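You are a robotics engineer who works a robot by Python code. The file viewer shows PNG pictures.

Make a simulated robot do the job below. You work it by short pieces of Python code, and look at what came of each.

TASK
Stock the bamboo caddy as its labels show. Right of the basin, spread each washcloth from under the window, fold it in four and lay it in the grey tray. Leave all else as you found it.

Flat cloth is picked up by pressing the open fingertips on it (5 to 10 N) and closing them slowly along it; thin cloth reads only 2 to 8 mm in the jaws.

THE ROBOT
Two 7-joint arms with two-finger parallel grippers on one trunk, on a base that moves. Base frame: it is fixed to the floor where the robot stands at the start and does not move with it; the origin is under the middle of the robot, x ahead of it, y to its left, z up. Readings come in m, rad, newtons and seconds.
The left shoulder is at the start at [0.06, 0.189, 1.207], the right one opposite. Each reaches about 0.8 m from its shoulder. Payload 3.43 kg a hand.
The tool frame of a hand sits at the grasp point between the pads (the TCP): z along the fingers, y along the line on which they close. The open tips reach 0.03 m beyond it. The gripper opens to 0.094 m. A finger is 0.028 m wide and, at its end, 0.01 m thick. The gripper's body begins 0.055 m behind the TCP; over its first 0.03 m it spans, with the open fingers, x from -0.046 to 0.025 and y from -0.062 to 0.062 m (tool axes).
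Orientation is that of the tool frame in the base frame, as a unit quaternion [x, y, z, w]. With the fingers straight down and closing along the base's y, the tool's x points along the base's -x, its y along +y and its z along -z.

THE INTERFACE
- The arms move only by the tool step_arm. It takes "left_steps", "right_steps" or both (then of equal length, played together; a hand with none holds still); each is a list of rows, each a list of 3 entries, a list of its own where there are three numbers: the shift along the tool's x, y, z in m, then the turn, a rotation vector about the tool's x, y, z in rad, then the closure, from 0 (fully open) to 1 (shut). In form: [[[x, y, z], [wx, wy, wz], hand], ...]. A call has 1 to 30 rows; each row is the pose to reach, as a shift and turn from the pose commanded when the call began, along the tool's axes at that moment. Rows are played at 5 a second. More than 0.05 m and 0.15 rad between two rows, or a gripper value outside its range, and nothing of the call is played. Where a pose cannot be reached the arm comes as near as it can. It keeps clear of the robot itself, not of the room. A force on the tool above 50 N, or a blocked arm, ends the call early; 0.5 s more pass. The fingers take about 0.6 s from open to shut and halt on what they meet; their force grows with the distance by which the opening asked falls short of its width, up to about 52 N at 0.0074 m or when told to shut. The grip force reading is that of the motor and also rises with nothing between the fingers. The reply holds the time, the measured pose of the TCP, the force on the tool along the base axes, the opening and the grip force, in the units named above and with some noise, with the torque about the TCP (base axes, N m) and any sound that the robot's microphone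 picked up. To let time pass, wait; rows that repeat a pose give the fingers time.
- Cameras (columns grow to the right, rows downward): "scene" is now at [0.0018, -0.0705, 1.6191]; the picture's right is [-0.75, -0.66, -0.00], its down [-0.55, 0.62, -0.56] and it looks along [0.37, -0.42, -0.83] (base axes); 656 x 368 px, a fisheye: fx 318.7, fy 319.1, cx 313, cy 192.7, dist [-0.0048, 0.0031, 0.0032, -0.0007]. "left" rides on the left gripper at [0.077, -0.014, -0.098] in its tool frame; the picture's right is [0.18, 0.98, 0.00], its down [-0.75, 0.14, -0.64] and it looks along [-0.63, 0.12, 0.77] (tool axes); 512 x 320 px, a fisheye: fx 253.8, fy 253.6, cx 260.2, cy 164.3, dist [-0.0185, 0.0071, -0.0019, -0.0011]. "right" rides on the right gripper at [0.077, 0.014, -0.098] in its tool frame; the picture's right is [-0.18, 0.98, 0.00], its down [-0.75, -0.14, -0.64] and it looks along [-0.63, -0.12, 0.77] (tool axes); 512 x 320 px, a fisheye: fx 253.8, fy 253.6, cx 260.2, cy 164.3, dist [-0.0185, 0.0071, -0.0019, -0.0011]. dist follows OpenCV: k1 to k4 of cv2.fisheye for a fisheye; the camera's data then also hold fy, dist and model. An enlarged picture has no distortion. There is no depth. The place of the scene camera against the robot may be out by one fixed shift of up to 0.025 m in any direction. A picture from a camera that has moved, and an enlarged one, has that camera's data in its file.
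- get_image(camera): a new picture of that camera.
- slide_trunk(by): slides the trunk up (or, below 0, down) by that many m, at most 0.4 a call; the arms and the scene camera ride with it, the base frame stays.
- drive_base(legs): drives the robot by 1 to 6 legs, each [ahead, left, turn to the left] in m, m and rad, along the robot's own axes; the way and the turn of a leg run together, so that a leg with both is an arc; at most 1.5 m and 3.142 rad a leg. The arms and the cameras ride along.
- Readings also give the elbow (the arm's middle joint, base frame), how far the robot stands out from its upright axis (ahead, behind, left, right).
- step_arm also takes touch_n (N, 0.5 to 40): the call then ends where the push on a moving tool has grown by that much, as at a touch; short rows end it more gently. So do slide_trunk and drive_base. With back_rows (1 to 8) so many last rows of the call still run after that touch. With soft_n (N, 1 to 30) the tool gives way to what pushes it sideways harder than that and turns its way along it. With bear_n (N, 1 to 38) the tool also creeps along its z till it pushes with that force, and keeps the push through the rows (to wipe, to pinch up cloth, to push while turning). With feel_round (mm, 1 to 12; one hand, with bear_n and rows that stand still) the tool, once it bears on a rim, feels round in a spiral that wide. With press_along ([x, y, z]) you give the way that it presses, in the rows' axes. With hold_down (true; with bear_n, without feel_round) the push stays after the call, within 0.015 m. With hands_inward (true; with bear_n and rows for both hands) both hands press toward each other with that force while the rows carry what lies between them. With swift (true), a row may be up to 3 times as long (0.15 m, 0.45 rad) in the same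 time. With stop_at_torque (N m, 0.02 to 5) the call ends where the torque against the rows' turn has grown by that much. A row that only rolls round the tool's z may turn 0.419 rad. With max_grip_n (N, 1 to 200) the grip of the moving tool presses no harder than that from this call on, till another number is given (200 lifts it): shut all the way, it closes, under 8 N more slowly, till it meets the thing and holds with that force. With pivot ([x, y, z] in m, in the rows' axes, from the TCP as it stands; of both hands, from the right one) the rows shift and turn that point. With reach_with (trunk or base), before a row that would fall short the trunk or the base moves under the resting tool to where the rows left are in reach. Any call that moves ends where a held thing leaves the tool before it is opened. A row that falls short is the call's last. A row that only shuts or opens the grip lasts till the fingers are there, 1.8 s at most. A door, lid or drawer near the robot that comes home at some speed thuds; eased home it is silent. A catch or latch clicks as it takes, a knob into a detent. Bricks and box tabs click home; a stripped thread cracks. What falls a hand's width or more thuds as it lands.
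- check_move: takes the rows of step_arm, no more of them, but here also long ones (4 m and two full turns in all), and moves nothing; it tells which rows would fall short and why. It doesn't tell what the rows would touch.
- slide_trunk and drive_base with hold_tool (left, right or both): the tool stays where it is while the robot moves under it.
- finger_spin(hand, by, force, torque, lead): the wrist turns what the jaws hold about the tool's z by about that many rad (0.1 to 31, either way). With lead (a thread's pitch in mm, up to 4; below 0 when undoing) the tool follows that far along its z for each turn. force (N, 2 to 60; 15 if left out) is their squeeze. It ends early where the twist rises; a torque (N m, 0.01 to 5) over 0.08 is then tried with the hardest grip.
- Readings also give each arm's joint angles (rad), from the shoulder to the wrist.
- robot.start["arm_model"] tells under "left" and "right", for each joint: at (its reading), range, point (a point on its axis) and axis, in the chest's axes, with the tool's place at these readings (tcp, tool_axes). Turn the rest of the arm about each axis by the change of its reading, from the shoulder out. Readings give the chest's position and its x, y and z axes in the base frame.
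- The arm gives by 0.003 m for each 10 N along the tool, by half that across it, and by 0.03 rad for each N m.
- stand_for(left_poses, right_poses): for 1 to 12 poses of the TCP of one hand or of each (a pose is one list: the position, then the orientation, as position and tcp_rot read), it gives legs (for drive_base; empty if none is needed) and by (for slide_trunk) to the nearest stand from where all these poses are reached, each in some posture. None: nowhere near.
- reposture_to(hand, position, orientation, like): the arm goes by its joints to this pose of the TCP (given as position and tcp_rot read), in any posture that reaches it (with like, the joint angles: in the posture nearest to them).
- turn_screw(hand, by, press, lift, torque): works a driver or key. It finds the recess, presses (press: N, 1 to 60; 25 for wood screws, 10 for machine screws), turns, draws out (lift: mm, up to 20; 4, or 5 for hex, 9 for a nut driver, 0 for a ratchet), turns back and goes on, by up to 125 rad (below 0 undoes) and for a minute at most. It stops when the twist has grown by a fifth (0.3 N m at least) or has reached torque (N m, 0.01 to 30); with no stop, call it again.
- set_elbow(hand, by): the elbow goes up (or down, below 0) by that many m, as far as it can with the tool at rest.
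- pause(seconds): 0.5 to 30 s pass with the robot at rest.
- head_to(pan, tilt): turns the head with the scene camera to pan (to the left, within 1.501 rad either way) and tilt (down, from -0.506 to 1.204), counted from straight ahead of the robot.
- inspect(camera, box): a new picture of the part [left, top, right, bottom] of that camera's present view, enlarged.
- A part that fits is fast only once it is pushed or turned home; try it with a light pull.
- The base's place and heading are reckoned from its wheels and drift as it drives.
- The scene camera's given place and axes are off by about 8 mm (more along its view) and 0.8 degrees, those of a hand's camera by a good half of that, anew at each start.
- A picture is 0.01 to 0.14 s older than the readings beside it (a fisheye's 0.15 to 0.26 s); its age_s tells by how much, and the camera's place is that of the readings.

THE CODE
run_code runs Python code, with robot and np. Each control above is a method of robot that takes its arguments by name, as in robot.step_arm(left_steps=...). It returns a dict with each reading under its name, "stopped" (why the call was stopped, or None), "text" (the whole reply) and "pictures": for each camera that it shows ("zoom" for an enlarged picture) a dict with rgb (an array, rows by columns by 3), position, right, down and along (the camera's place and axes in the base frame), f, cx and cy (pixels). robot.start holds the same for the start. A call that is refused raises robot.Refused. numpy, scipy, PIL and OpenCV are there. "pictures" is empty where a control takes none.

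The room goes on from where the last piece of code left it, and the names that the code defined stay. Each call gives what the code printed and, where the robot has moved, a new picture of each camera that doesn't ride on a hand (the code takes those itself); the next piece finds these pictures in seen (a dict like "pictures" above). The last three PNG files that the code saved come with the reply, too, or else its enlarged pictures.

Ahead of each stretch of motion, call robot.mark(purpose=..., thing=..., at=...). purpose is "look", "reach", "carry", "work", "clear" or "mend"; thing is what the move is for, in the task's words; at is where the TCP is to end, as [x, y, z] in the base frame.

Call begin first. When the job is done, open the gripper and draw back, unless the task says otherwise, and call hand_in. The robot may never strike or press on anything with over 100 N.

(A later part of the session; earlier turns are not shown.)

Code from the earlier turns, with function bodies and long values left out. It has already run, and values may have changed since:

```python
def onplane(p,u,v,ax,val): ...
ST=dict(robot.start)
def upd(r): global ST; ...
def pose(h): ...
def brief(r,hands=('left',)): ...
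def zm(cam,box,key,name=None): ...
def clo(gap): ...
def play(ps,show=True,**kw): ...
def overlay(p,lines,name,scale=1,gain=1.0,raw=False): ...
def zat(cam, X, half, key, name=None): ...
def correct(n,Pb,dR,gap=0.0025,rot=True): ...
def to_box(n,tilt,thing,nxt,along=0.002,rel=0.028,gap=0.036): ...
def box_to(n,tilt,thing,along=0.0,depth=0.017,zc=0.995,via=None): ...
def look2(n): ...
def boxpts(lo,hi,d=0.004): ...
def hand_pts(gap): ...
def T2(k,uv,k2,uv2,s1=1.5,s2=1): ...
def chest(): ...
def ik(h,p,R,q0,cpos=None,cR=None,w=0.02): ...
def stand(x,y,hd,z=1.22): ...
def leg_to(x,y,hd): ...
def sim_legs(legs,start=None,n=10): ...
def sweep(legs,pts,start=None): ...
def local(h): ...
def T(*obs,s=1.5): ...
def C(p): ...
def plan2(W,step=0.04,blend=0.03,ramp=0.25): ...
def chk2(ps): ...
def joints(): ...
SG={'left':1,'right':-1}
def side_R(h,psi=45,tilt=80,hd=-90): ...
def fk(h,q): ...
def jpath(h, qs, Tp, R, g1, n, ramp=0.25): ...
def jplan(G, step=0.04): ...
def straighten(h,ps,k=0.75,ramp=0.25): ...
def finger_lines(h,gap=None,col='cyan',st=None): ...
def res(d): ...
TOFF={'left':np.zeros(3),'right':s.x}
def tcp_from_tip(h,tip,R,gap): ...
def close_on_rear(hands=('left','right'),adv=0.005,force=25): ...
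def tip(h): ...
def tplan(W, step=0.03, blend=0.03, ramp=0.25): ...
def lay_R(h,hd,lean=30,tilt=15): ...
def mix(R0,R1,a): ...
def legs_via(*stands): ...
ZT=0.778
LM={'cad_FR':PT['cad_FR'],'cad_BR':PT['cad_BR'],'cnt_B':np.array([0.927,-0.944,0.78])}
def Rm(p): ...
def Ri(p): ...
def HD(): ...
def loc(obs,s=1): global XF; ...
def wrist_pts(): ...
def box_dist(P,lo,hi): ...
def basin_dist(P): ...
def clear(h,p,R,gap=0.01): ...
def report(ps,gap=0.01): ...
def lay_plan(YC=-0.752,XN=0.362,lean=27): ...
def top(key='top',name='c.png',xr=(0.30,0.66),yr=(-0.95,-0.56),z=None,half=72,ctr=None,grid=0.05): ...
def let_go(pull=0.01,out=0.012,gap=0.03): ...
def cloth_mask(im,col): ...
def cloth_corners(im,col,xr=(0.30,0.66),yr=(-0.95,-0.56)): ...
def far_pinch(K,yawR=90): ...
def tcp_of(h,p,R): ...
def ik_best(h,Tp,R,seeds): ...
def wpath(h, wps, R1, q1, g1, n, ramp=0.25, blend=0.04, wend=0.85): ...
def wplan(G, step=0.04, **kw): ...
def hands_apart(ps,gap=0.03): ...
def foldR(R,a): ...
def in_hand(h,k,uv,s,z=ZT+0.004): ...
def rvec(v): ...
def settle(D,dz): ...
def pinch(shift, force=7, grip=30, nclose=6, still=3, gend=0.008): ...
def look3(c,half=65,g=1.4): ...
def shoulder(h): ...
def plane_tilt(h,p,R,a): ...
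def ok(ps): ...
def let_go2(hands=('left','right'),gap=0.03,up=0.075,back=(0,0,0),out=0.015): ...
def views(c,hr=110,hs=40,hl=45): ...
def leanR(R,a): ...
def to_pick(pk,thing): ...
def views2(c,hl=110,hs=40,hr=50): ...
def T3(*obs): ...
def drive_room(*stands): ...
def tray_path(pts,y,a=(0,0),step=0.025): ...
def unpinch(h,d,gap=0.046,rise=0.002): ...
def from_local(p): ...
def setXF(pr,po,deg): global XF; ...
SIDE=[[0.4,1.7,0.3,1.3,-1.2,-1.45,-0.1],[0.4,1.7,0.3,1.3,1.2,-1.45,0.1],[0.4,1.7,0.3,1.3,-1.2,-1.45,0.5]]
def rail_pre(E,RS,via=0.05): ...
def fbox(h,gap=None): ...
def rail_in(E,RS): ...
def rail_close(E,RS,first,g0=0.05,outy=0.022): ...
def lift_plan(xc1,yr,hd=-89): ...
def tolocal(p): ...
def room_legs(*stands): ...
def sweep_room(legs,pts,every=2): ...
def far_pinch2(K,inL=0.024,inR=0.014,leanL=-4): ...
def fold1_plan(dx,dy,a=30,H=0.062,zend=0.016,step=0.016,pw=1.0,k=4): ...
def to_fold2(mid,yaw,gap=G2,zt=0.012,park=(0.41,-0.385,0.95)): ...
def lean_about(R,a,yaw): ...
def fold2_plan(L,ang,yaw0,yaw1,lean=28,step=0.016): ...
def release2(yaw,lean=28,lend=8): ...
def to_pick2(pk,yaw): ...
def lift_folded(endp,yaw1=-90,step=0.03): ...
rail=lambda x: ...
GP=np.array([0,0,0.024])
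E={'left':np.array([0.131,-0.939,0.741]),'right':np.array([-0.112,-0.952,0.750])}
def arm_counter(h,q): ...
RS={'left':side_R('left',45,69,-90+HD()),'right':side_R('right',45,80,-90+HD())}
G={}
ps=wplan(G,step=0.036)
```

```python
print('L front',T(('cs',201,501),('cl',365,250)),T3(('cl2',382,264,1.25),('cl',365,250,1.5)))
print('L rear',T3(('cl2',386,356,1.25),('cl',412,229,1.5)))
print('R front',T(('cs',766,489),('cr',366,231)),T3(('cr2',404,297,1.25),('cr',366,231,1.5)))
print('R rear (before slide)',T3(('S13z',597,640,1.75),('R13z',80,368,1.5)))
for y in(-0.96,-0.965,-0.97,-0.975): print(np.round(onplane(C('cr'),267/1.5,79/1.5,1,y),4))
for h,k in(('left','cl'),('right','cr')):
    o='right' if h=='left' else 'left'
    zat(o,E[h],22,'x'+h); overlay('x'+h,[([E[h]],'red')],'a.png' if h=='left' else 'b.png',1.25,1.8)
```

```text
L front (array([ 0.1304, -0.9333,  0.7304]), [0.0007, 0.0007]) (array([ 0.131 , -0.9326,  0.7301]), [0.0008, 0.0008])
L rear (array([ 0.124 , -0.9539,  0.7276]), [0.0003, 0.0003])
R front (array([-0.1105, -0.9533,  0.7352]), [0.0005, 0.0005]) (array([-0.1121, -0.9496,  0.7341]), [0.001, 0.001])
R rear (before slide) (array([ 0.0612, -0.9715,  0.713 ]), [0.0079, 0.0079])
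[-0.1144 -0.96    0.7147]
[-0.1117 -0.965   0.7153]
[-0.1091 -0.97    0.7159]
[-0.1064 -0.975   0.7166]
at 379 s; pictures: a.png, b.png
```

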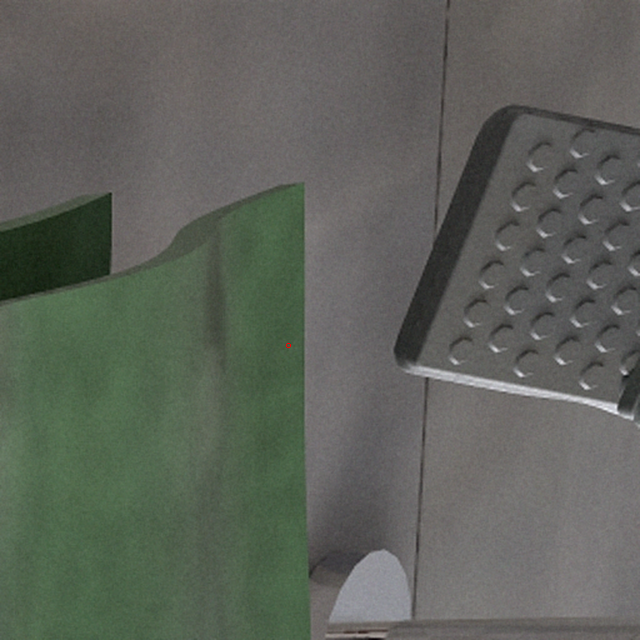

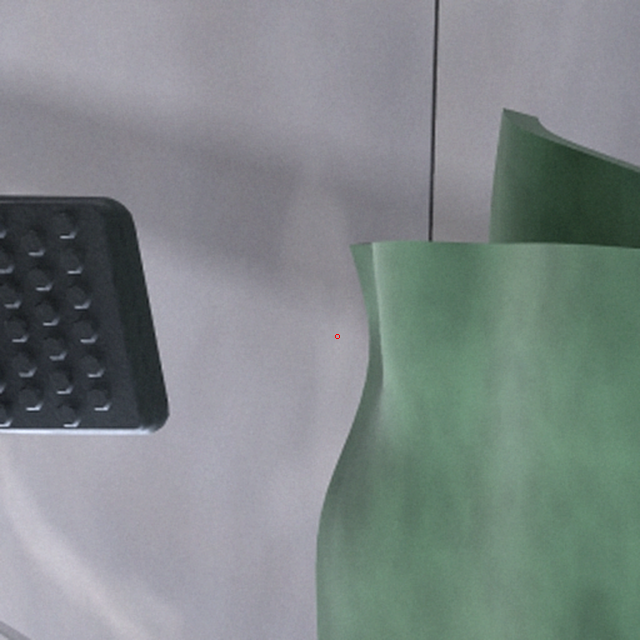

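```python
PT={'left':[(0.142,-0.943,0.742),(0.127,-0.9475,0.742),(0.112,-0.957,0.742)],'right':[(-0.123,-0.959,0.747),(-0.109,-0.9635,0.747),(-0.092,-0.973,0.747)]}
W={h:[(tcp_from_tip(h,p,RS[h],0.05),RS[h],clo(0.05)) for p in PT[h]] for h in SG}
ps=plan2(W,step=0.007,blend=0.005); print(len(ps['left']),ok(ps)); report(ps,0.05)
robot.mark(purpose='reach',thing='green washcloth',at=[float(v) for v in ps['left'][-1][0]])
play(ps)
for h,k,n in(('left','cl','a.png'),('right','cr','b.png')): zat(h,tip(h)+[0,0,0.01],85,k); overlay(k,[],n,1.5,1.7)
zat('scene',(E['left']+E['right'])/2,65,'cs'); overlay('cs',[],'c.png',1.5,1.4)
```

```text
10 every row is in reach
left {'basin': 0.276, 'sill': 0.035, 'blind': 0.097, 'caddy': 0.303, 'tray': 0.43, 'rail': 0.022, 'top': 0.031}
right {'basin': 0.698, 'sill': 0.03, 'blind': 0.092, 'caddy': 0.653, 'tray': 0.818, 'rail': 0.029, 'top': 0.437}
t=381.7 stopped=None
 left: p=[ 0.1126 -0.9194  0.7525] q=[ 0.754  0.332 -0.518  0.231] F=[-0.4, 0.4, -1.1] M=[-0.14, 0.09, 0.11] gap=0.0491 gf=0.0
 right: p=[-0.093  -0.9353  0.7567] q=[ 0.278  0.713 -0.233  0.6  ] F=[0.5, 1.0, -0.6] M=[-0.11, -0.06, -0.13] gap=0.0503 gf=0.0
  | left joints allow a turn about the tool's z of: [2.967, -3.142] | right joints allow a turn about the tool's z of: [3.142, -2.793]
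at 383 s; pictures: scene, a.png, b.png, c.png
```

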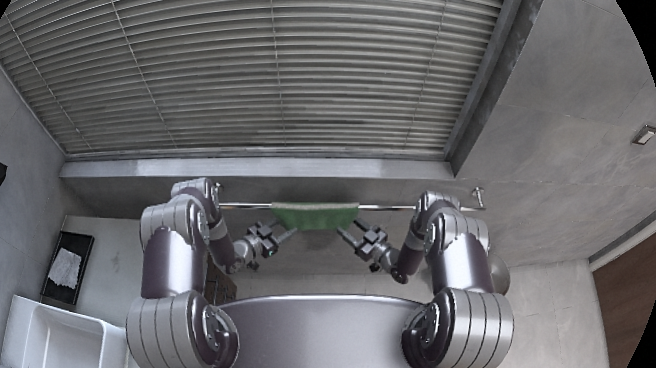

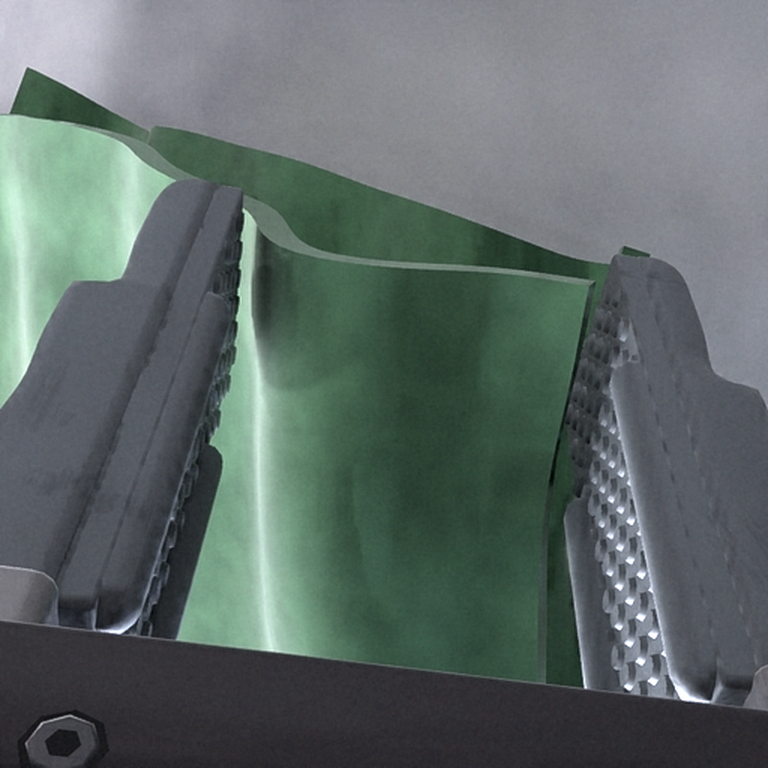

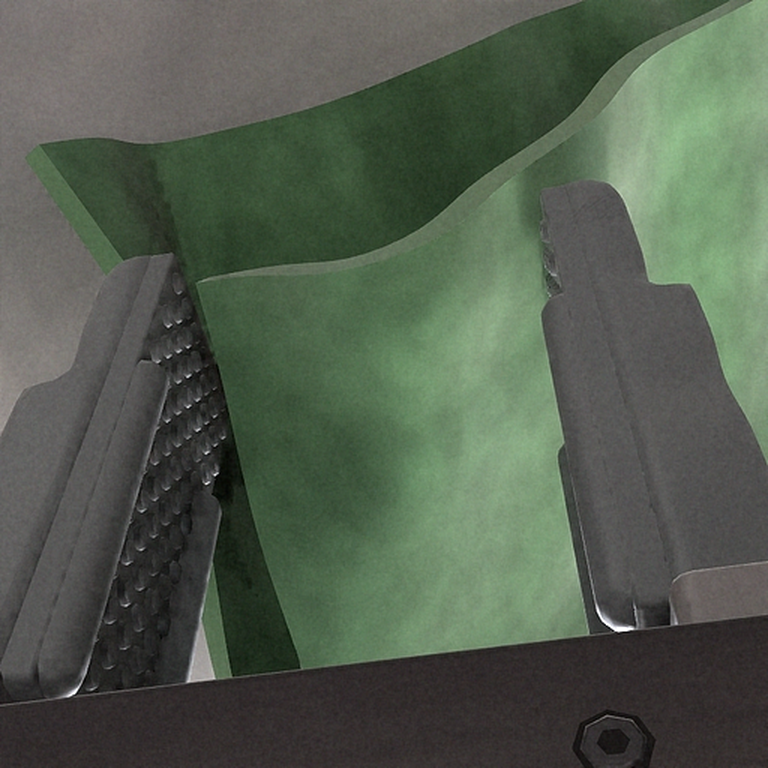

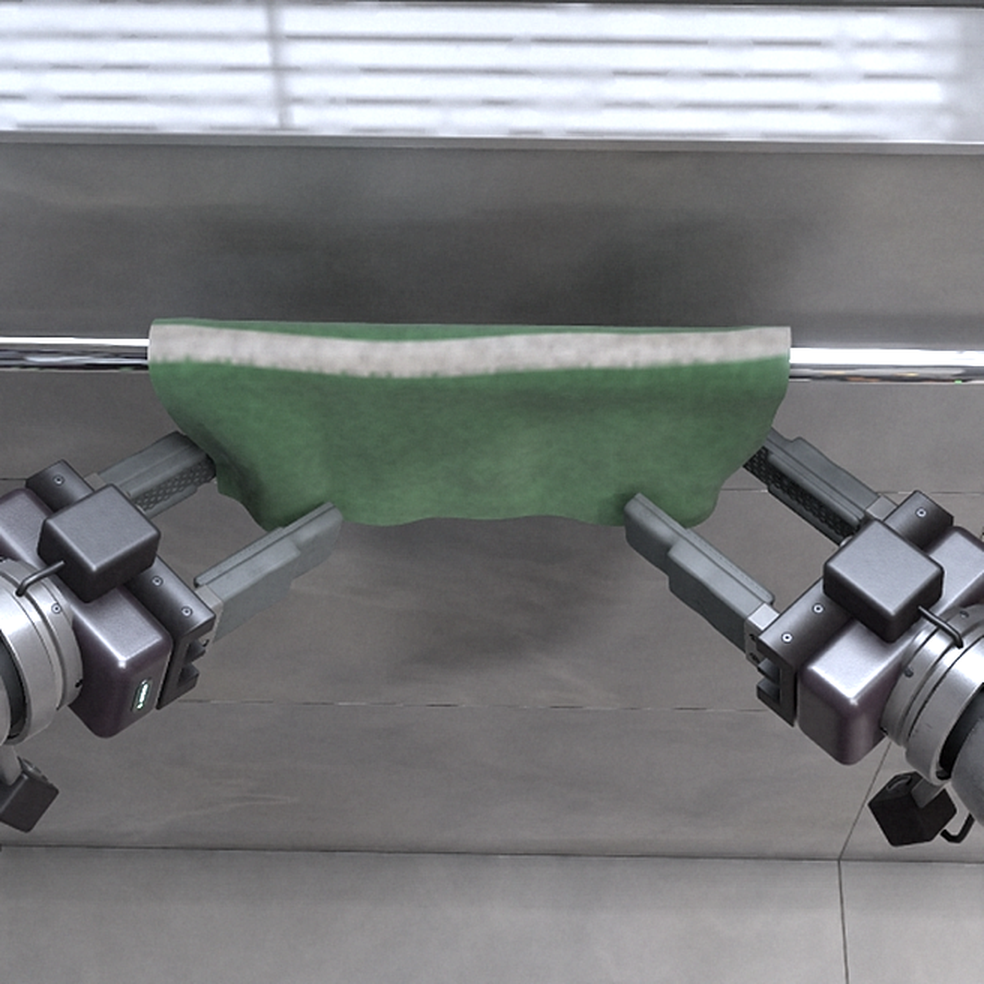

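```python
for h in SG:
    o='right' if h=='left' else 'left'
    zat(o,tip(h),40,'x'+h); overlay('x'+h,[],'a.png' if h=='left' else 'b.png',1.5,1.8)
```

```text
at 383 s; pictures: a.png, b.png
```

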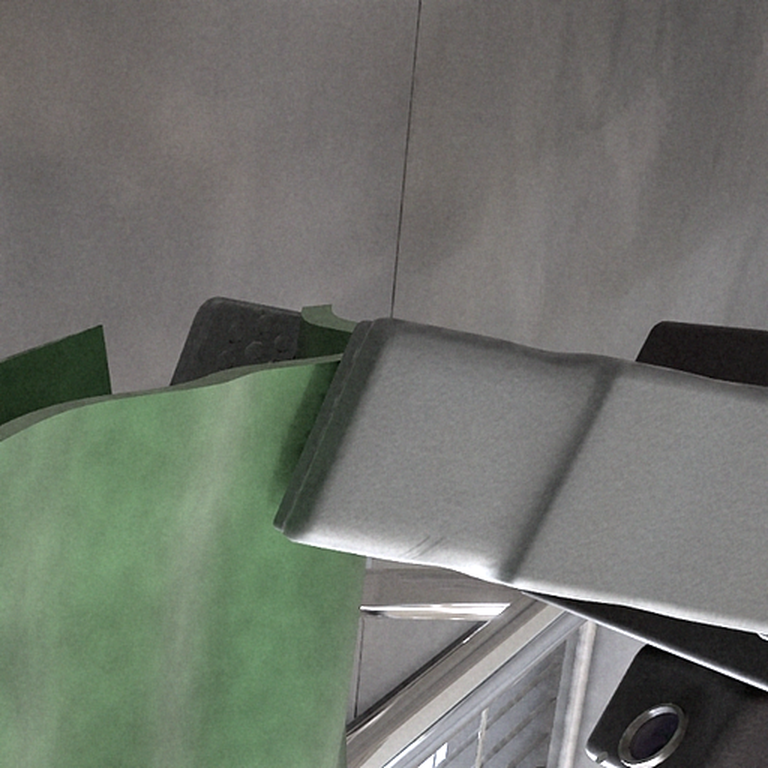

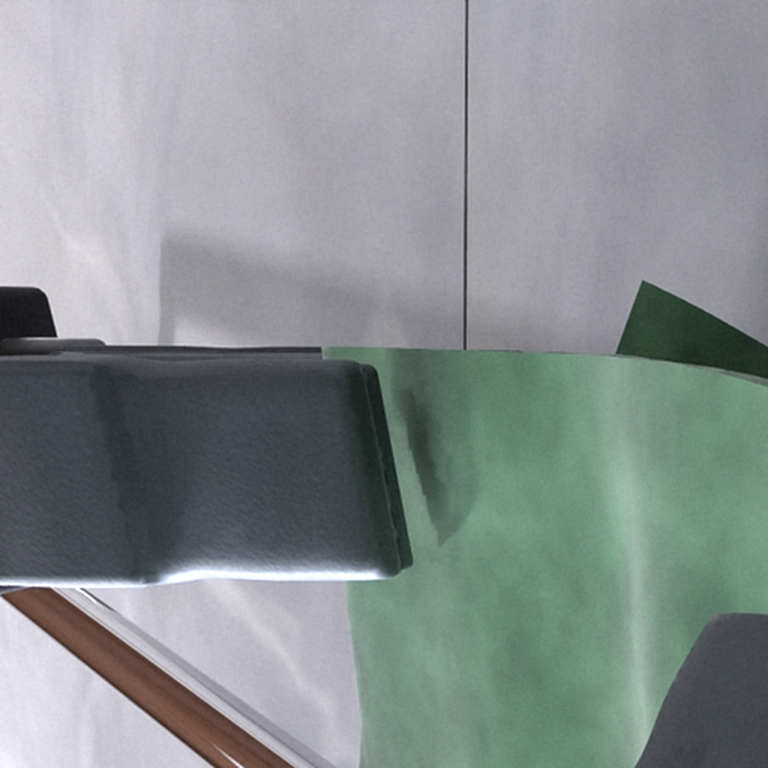

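```python
def rail_close2(RS,first,g0=0.05,outy=0.014):
    ps={}
    for h in SG:
        t0=pose(h)[0]+RS[h].apply(np.array([0,SG[h]*g0/2,0.03])+TOFF[h]); t1=t0+first[h]; rows=[]
        for a in(0.6,1.0): rows.append((tcp_from_tip(h,t0+(t1-t0)*a,RS[h],g0),RS[h],clo(g0)))
        for ay,ag in((0.25,0.1),(0.55,0.3),(0.8,0.55),(0.95,0.8),(1.0,1.0)):
            g=g0+(0.006-g0)*ag; rows.append((tcp_from_tip(h,t1+[0,outy*ay,0.001*ay],RS[h],g),RS[h],clo(g)))
        rows.append((rows[-1][0],RS[h],1.0)); ps[h]=rows
    return ps
ps=rail_close2(RS,{'left':np.array([-0.001,-0.004,0]),'right':np.array([0.002,-0.006,0])}); print(ok(ps)); report(ps,0.03)
robot.mark(purpose='reach',thing='green washcloth',at=[float(v) for v in ps['left'][-1][0]])
play(ps,max_grip_n=25)
for h,k,n in(('left','cl','a.png'),('right','cr','b.png')): zat(h,tip(h)+[0,0,0.01],70,k); overlay(k,[],n,1.5,1.7)
zat('scene',(E['left']+E['right'])/2,65,'cs'); overlay('cs',[],'c.png',1.5,1.4)
```

```text
every row is in reach
left {'basin': 0.314, 'sill': 0.037, 'blind': 0.099, 'caddy': 0.344, 'tray': 0.447, 'rail': 0.017, 'top': 0.042}
right {'basin': 0.706, 'sill': 0.028, 'blind': 0.09, 'caddy': 0.658, 'tray': 0.824, 'rail': 0.022, 'top': 0.434}
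t=385.0 stopped=None
 left: p=[ 0.1278 -0.9244  0.7542] q=[ 0.754  0.329 -0.521  0.228] F=[-1.5, 0.4, -1.0] M=[-0.12, 0.1, 0.1] gap=0.0027 gf=44.9
 right: p=[-0.1057 -0.943   0.7576] q=[ 0.277  0.716 -0.229  0.599] F=[1.5, 1.0, -0.4] M=[-0.1, -0.05, -0.09] gap=0.0047 gf=16.4
  | left joints allow a turn about the tool's z of: [2.967, -3.142] | right joints allow a turn about the tool's z of: [3.142, -2.793]
at 386 s; pictures: scene, a.png, b.png, c.png
```

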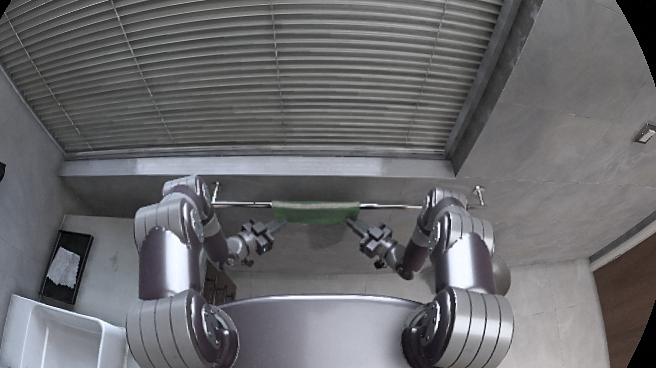

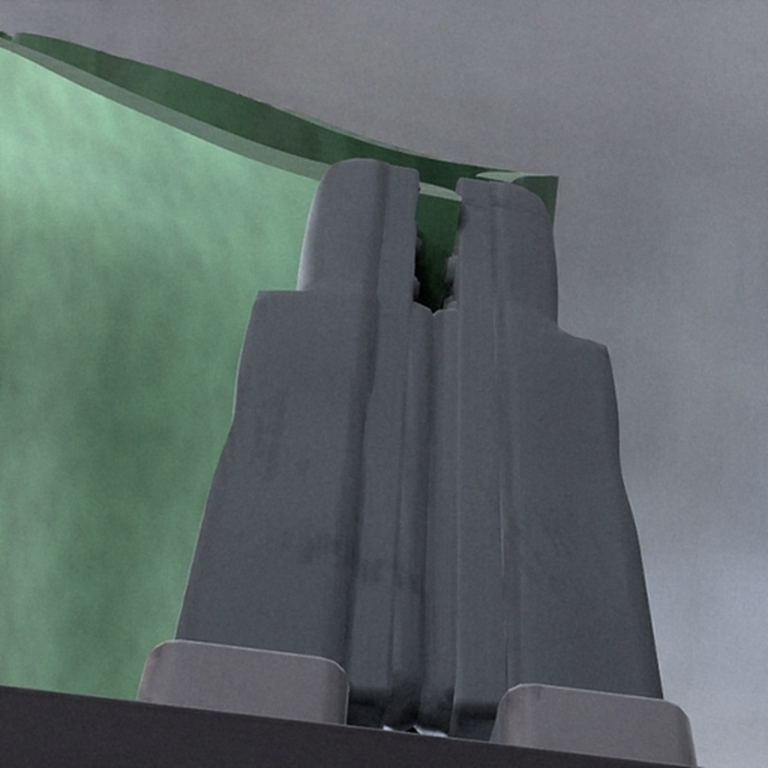

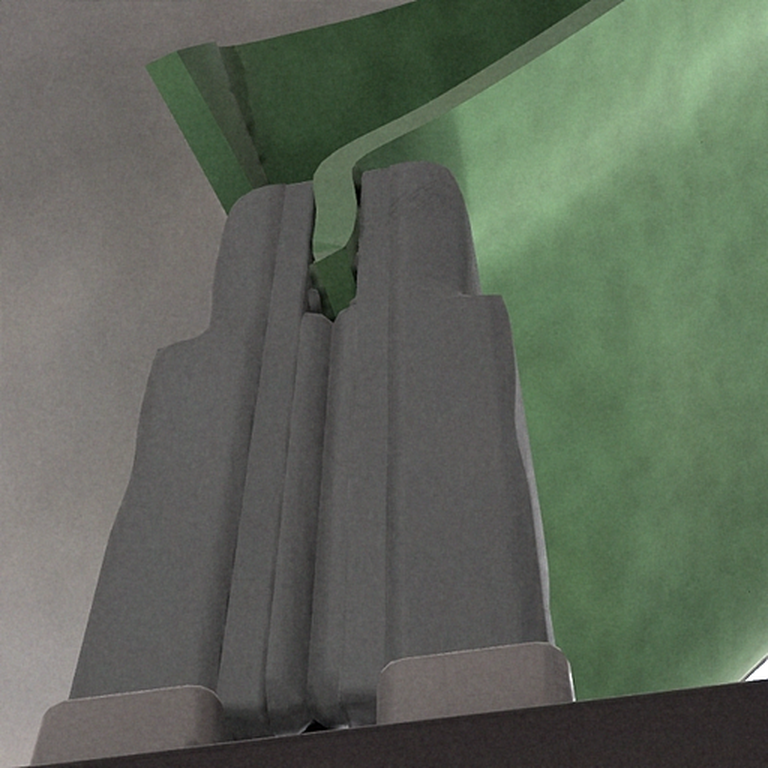

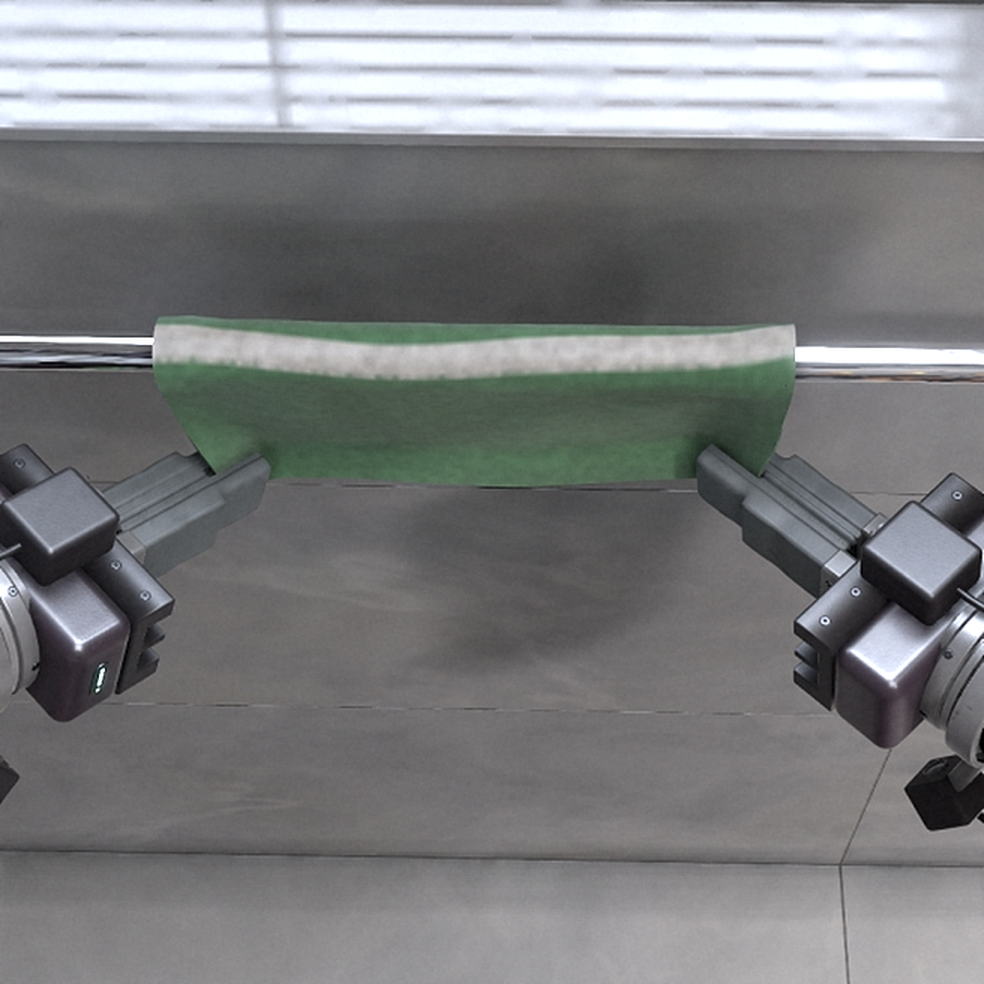

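```python
zat('right',tip('left'),30,'xl'); overlay('xl',[],'a.png',1.5,1.9)
zat('left',tip('left')+[0,0,-0.005],35,'cl2'); overlay('cl2',[],'b.png',1.5,2.0)
zat('scene',tip('left'),18,'cs2'); overlay('cs2',[],'c.png',1.0,1.7)
print(tip('left'),tip('right'))
```

```text
[ 0.1125 -0.9409  0.7457] [-0.0916 -0.9593  0.7487]
at 386 s; pictures: a.png, b.png, c.png
```

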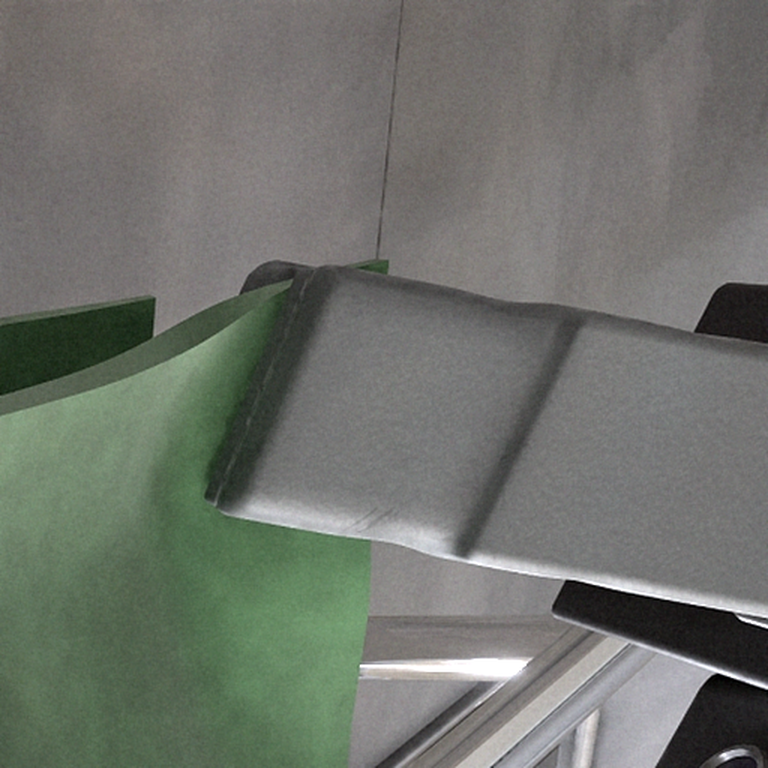

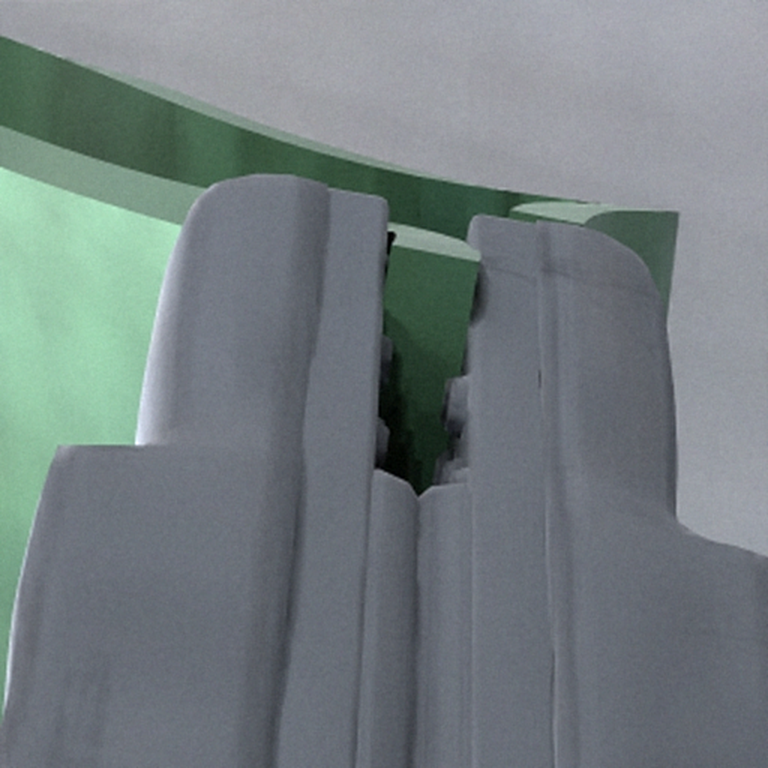

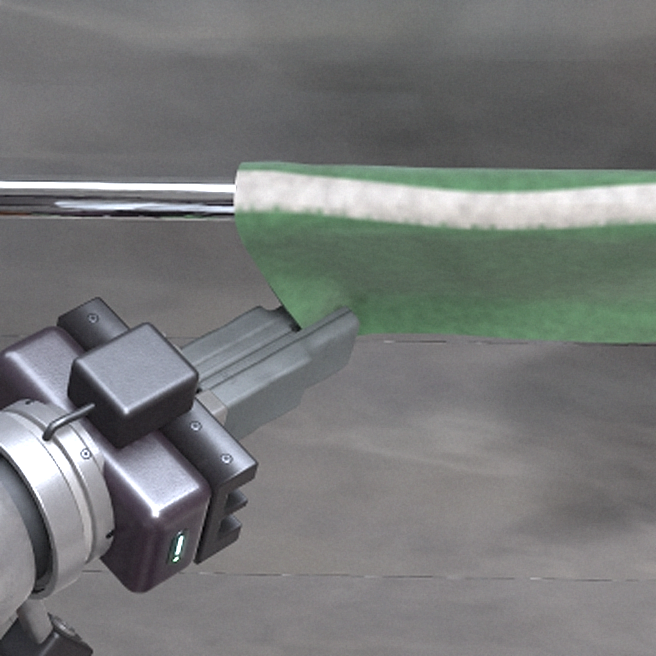

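```python
HW=0.098; LT={'left':7,'right':15}
def lift_plan2(xc1,yr,hd):
    pl,pr=tip('left'),tip('right'); xc0=(pl[0]+pr[0])/2; W={}; ax=np.array([np.cos(np.radians(hd+90)),np.sin(np.radians(hd+90)),0])
    for h in SG:
        R0=pose(h)[1]; R1=lay_R(h,hd,30,LT[h]); W[h]=[]
        for (dy,z),a,b in zip(((0.055,0.78),(0.09,0.86),(0.075,0.98),(0.06,1.085)),(0.1,0.4,0.8,1.0),(0,0.2,0.7,1)):
            W[h].append((np.array([xc0+(xc1-xc0)*b,yr+dy,z])+SG[h]*HW*ax,mix(R0,R1,a),1.0))
    return tplan(W,step=0.028)
ps=lift_plan2(0.005,-0.951,-86.5); t_=ok(ps); print(len(ps['left']),t_); report(ps); print(hands_apart(ps,0.005))
if 'every row' in t_:
    robot.mark(purpose='carry',thing='green washcloth',at=[float(v) for v in ps['left'][-1][0]])
    play(ps); joints()
    for h,k,n in(('left','cl','a.png'),('right','cr','b.png')): zat(h,tip(h)+[0,0,-0.04],130,k); overlay(k,[],n,1.25,1.4)
    zat('scene',(tip('left')+tip('right'))/2-[0,0,0.08],95,'cs'); overlay('cs',[],'c.png',1.25,1.3)
```

```text
18 every row is in reach
left {'basin': 0.291, 'sill': 0.051, 'blind': 0.113, 'caddy': 0.304, 'tray': 0.448, 'rail': 0.021, 'top': 0.048}
right {'basin': 0.67, 'sill': 0.044, 'blind': 0.106, 'caddy': 0.596, 'tray': 0.835, 'rail': 0.024, 'top': 0.443}
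0.159
t=389.8 stopped=None
 left: p=[ 0.1143 -0.8835  1.1053] q=[ 0.648  0.714 -0.227 -0.137] F=[-1.3, 0.1, -0.9] M=[-0.08, -0.01, -0.03] gap=0.0027 gf=26.9
 right: p=[-0.1019 -0.8951  1.107 ] q=[0.681 0.674 0.097 0.268] F=[0.6, 0.4, -0.5] M=[-0.12, -0.06, 0.06] gap=0.0039 gf=28.0
  | left joints allow a turn about the tool's z of: [5.236, -0.698] | right joints allow a turn about the tool's z of: [1.047, -5.411]
qL [0.061, 0.532, -0.19, 2.299, -2.169, -0.66, 2.264] qR [0.063, 0.407, -0.077, 2.393, -1.808, -0.529, 1.943] chest [-0.0235, -0.484, 1.2276]
at 392 s; pictures: scene, a.png, b.png, c.png
```

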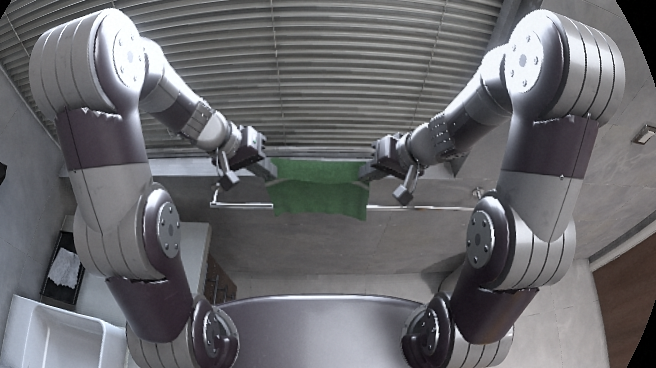

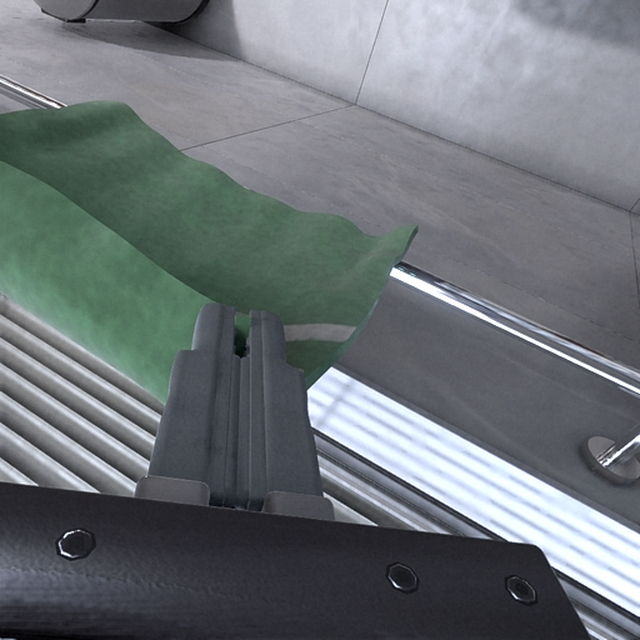

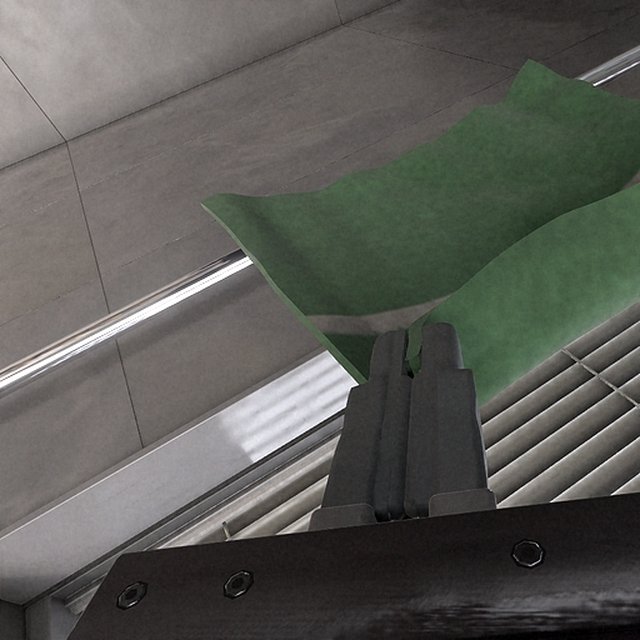

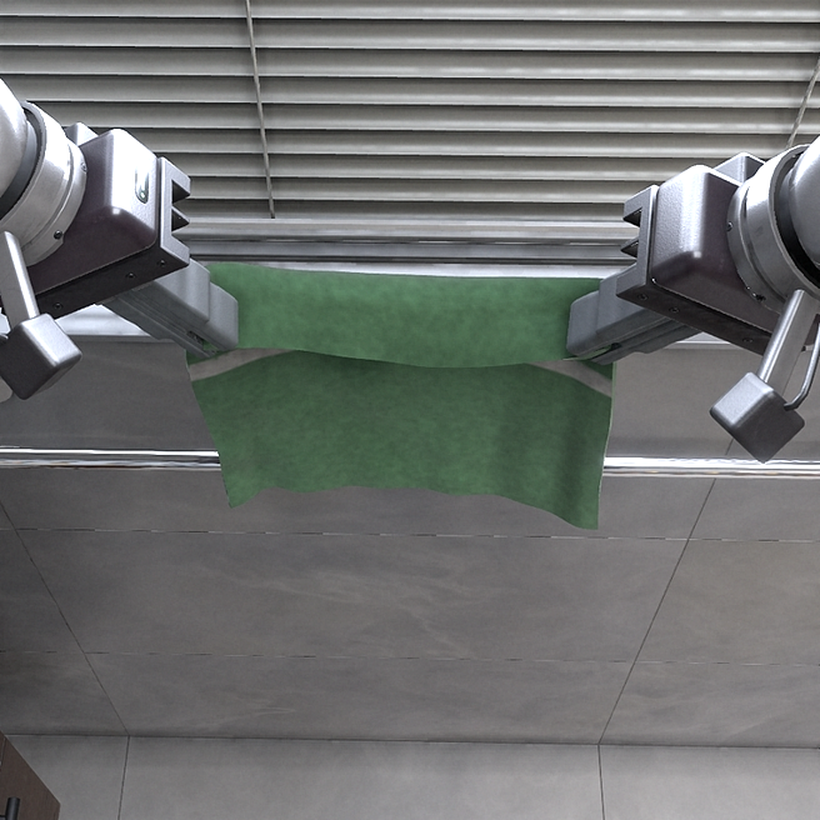

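```python
print(Ri([*ST['robot x, y, heading'][:2],0]))
legs=room_legs((-0.10,-0.53,-20),(0.025,-0.68,0)); print(legs)
sweep_room(legs,[(0.42,0.145),(0.42,-0.10)])
```

```text
[-0.0286 -0.499   0.    ]
[[-0.01806053151835458, -0.08058993599212717, 1.1844400455269897], [0.14990811448094513, -0.1266571951913072, 0.34906585039886595]]
[ -0.03  -0.5  -87.86] maxx 0.23 miny -0.74 [[0.13, -0.91], [-0.11, -0.92]]
[ -0.05  -0.5  -74.29] maxx 0.26 miny -0.79 [[0.21, -0.86], [-0.03, -0.93]]
[ -0.06  -0.5  -60.72] maxx 0.27 miny -0.82 [[0.27, -0.8], [0.06, -0.92]]
[ -0.08  -0.51 -47.15] maxx 0.26 miny -0.85 [[0.32, -0.72], [0.14, -0.88]]
[ -0.09  -0.52 -33.57] maxx 0.24 miny -0.85 [[0.34, -0.63], [0.21, -0.83]]
[ -0.1   -0.53 -20.  ] maxx 0.20 miny -0.84 [[0.34, -0.54], [0.26, -0.77]]
[ -0.08  -0.56 -16.  ] maxx 0.21 miny -0.87 [[0.36, -0.54], [0.3, -0.78]]
[ -0.06  -0.6  -12.  ] maxx 0.22 miny -0.89 [[0.38, -0.54], [0.33, -0.78]]
[-0.03 -0.63 -8.  ] maxx 0.23 miny -0.90 [[0.4, -0.54], [0.37, -0.78]]
[-0.   -0.65 -4.  ] maxx 0.24 miny -0.92 [[0.43, -0.54], [0.41, -0.78]]
[ 0.02 -0.68 -0.  ] maxx 0.25 miny -0.93 [[0.44, -0.54], [0.44, -0.78]]
at 392 s; pictures: none, as the robot has not moved
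```

```python
robot.mark(purpose='carry',thing='green washcloth',at=[float(v) for v in Rm([0.43,-0.55,1.105])])
r=upd(robot.drive_base(legs=legs)); brief(r,('left','right')); print(r['robot x, y, heading'])
zm('scene',[140,195,230,285],'S14a'); overlay('S14a',[([Rm(LM[n])],'red') for n in('cad_FR','cad_BR')],'a.png',1,1.3)
zm('scene',[270,85,390,205],'S14b'); overlay('S14b',[([Rm(LM[n])],'red') for n in('cnt_B',)],'b.png',1,1.3)
zm('scene',[360,235,440,315],'S14c'); overlay('S14c',[([Rm(LM['cnt_F'])],'red')],'c.png',1,1.3)
```

```text
t=397.7 stopped=None
 left: p=[ 0.4391 -0.5469  1.1059] q=[-0.02   0.965 -0.257  0.058] F=[-0.7, -1.0, -1.5] M=[-0.08, -0.14, -0.01] gap=0.0027 gf=26.4
 right: p=[ 0.4398 -0.7633  1.1066] q=[0.033 0.958 0.255 0.127] F=[-0.4, 0.5, -0.2] M=[0.05, -0.03, -0.08] gap=0.0039 gf=28.1
[0.0346, -0.6617, 0.023]
at 399 s; pictures: scene, a.png, b.png, c.png
```

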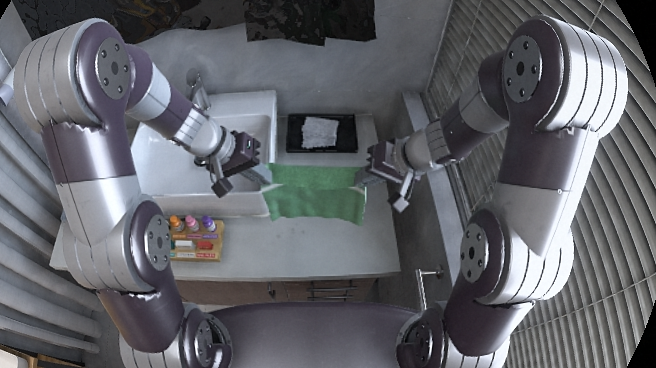

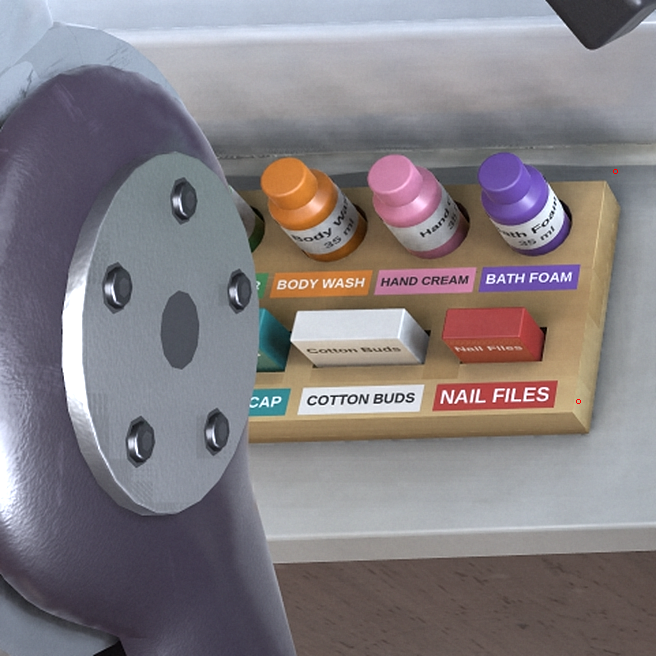

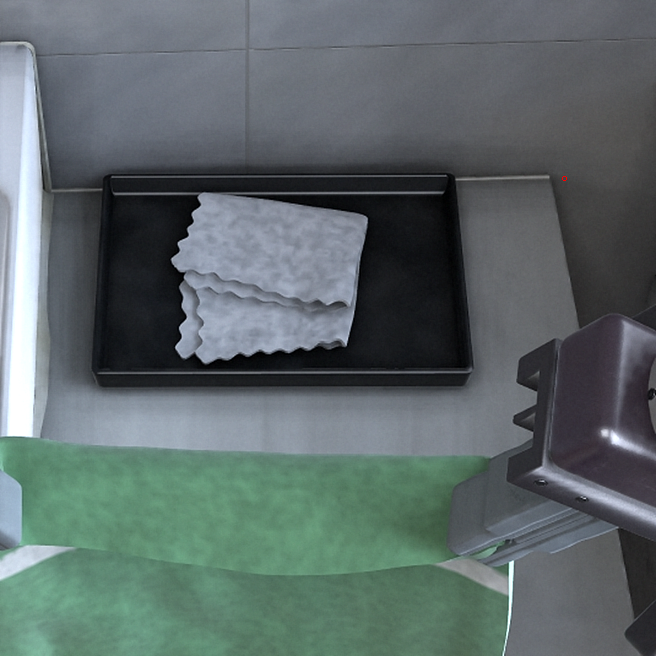

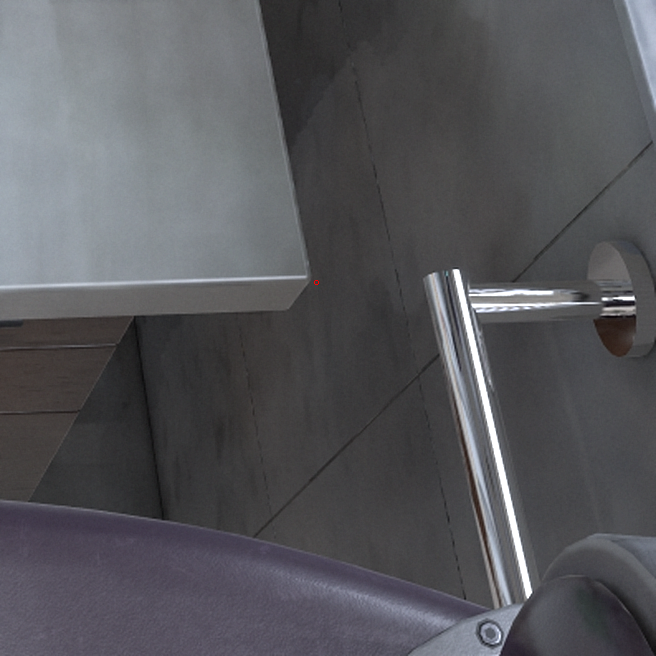

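```python
loc([('cad_FR','S14a',571,411),('cad_BR','S14a',606,180),('cnt_B','S14b',550,175),('cnt_F','S14c',309,276)])
print(Ri([*ST['robot x, y, heading'][:2],0]),Ri(tip('left')),Ri(tip('right')))
def lay_plan2(YC,XN,lean=27):
    W={}
    for h in SG:
        R=lay_R(h,HD(),lean,LT[h]); y=YC+SG[h]*HW
        W[h]=[(Rm([0.455,y+0.010,1.08]),mix(pose(h)[1],R,0.6)),(Rm([XN+0.16,y,1.06]),R),(Rm([XN+0.272,y,0.995]),R),(Rm([XN+0.18,y,0.955]),R),(Rm([XN+0.10,y,0.89]),R),(Rm([XN+0.032,y,0.818]),R),(Rm([XN,y,0.799]),R)]
    return W
HW=0.0975
ps=tplan(lay_plan2(-0.759,0.372),step=0.026,ramp=0.2); t_=ok(ps); print(len(ps['left']),t_); report(ps)
```

```text
XF [-0.0261  0.0161  0.0582] deg 3.3364407758163597 res [ 0.0005 -0.0002  0.0002  0.0002 -0.0011  0.0005  0.0004 -0.0005]
[ 0.0211 -0.6801  0.    ] [ 0.4338 -0.6011  1.0852] [ 0.4214 -0.796   1.0852]
24 every row is in reach
left {'basin': 0.041, 'sill': 0.349, 'blind': 0.411, 'caddy': 0.124, 'tray': 0.204, 'rail': 0.288, 'top': 0.065}
right {'basin': 0.251, 'sill': 0.063, 'blind': 0.08, 'caddy': 0.406, 'tray': 0.204, 'rail': 0.028, 'top': 0.06}
at 402 s; pictures: scene
```

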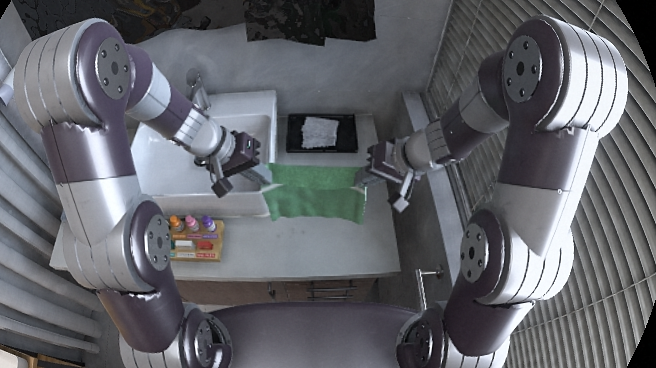

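```python
robot.mark(purpose='work',thing='spread the green washcloth right of the basin',at=[float(v) for v in ps['left'][-1][0]])
play(ps); joints()
for h,k,n in(('left','cl','a.png'),('right','cr','b.png')): zat(h,tip(h)+[0.03,0,-0.01],130,k); overlay(k,[],n,1.25,1.4)
im=top()
```

```text
t=407.3 stopped=None
 left: p=[ 0.3808 -0.6126  0.8205] q=[-0.043  0.97  -0.232  0.064] F=[-0.5, -0.5, -0.8] M=[-0.05, -0.12, 0.0] gap=0.0027 gf=27.0
 right: p=[ 0.3942 -0.8254  0.8208] q=[0.002 0.965 0.233 0.118] F=[-0.6, 0.2, -0.3] M=[0.04, -0.07, -0.09] gap=0.0039 gf=27.8
  | left joints allow a turn about the tool's z of: [4.712, -2.094] | right joints allow a turn about the tool's z of: [2.443, -4.363]
qL [-0.202, 1.148, 0.333, 1.934, -0.738, -0.661, 0.941] qR [0.286, 1.075, 0.497, 1.848, -0.969, -0.644, 0.637] chest [0.0343, -0.6646, 1.2276]
at 407 s; pictures: scene, a.png, b.png, c.png
```

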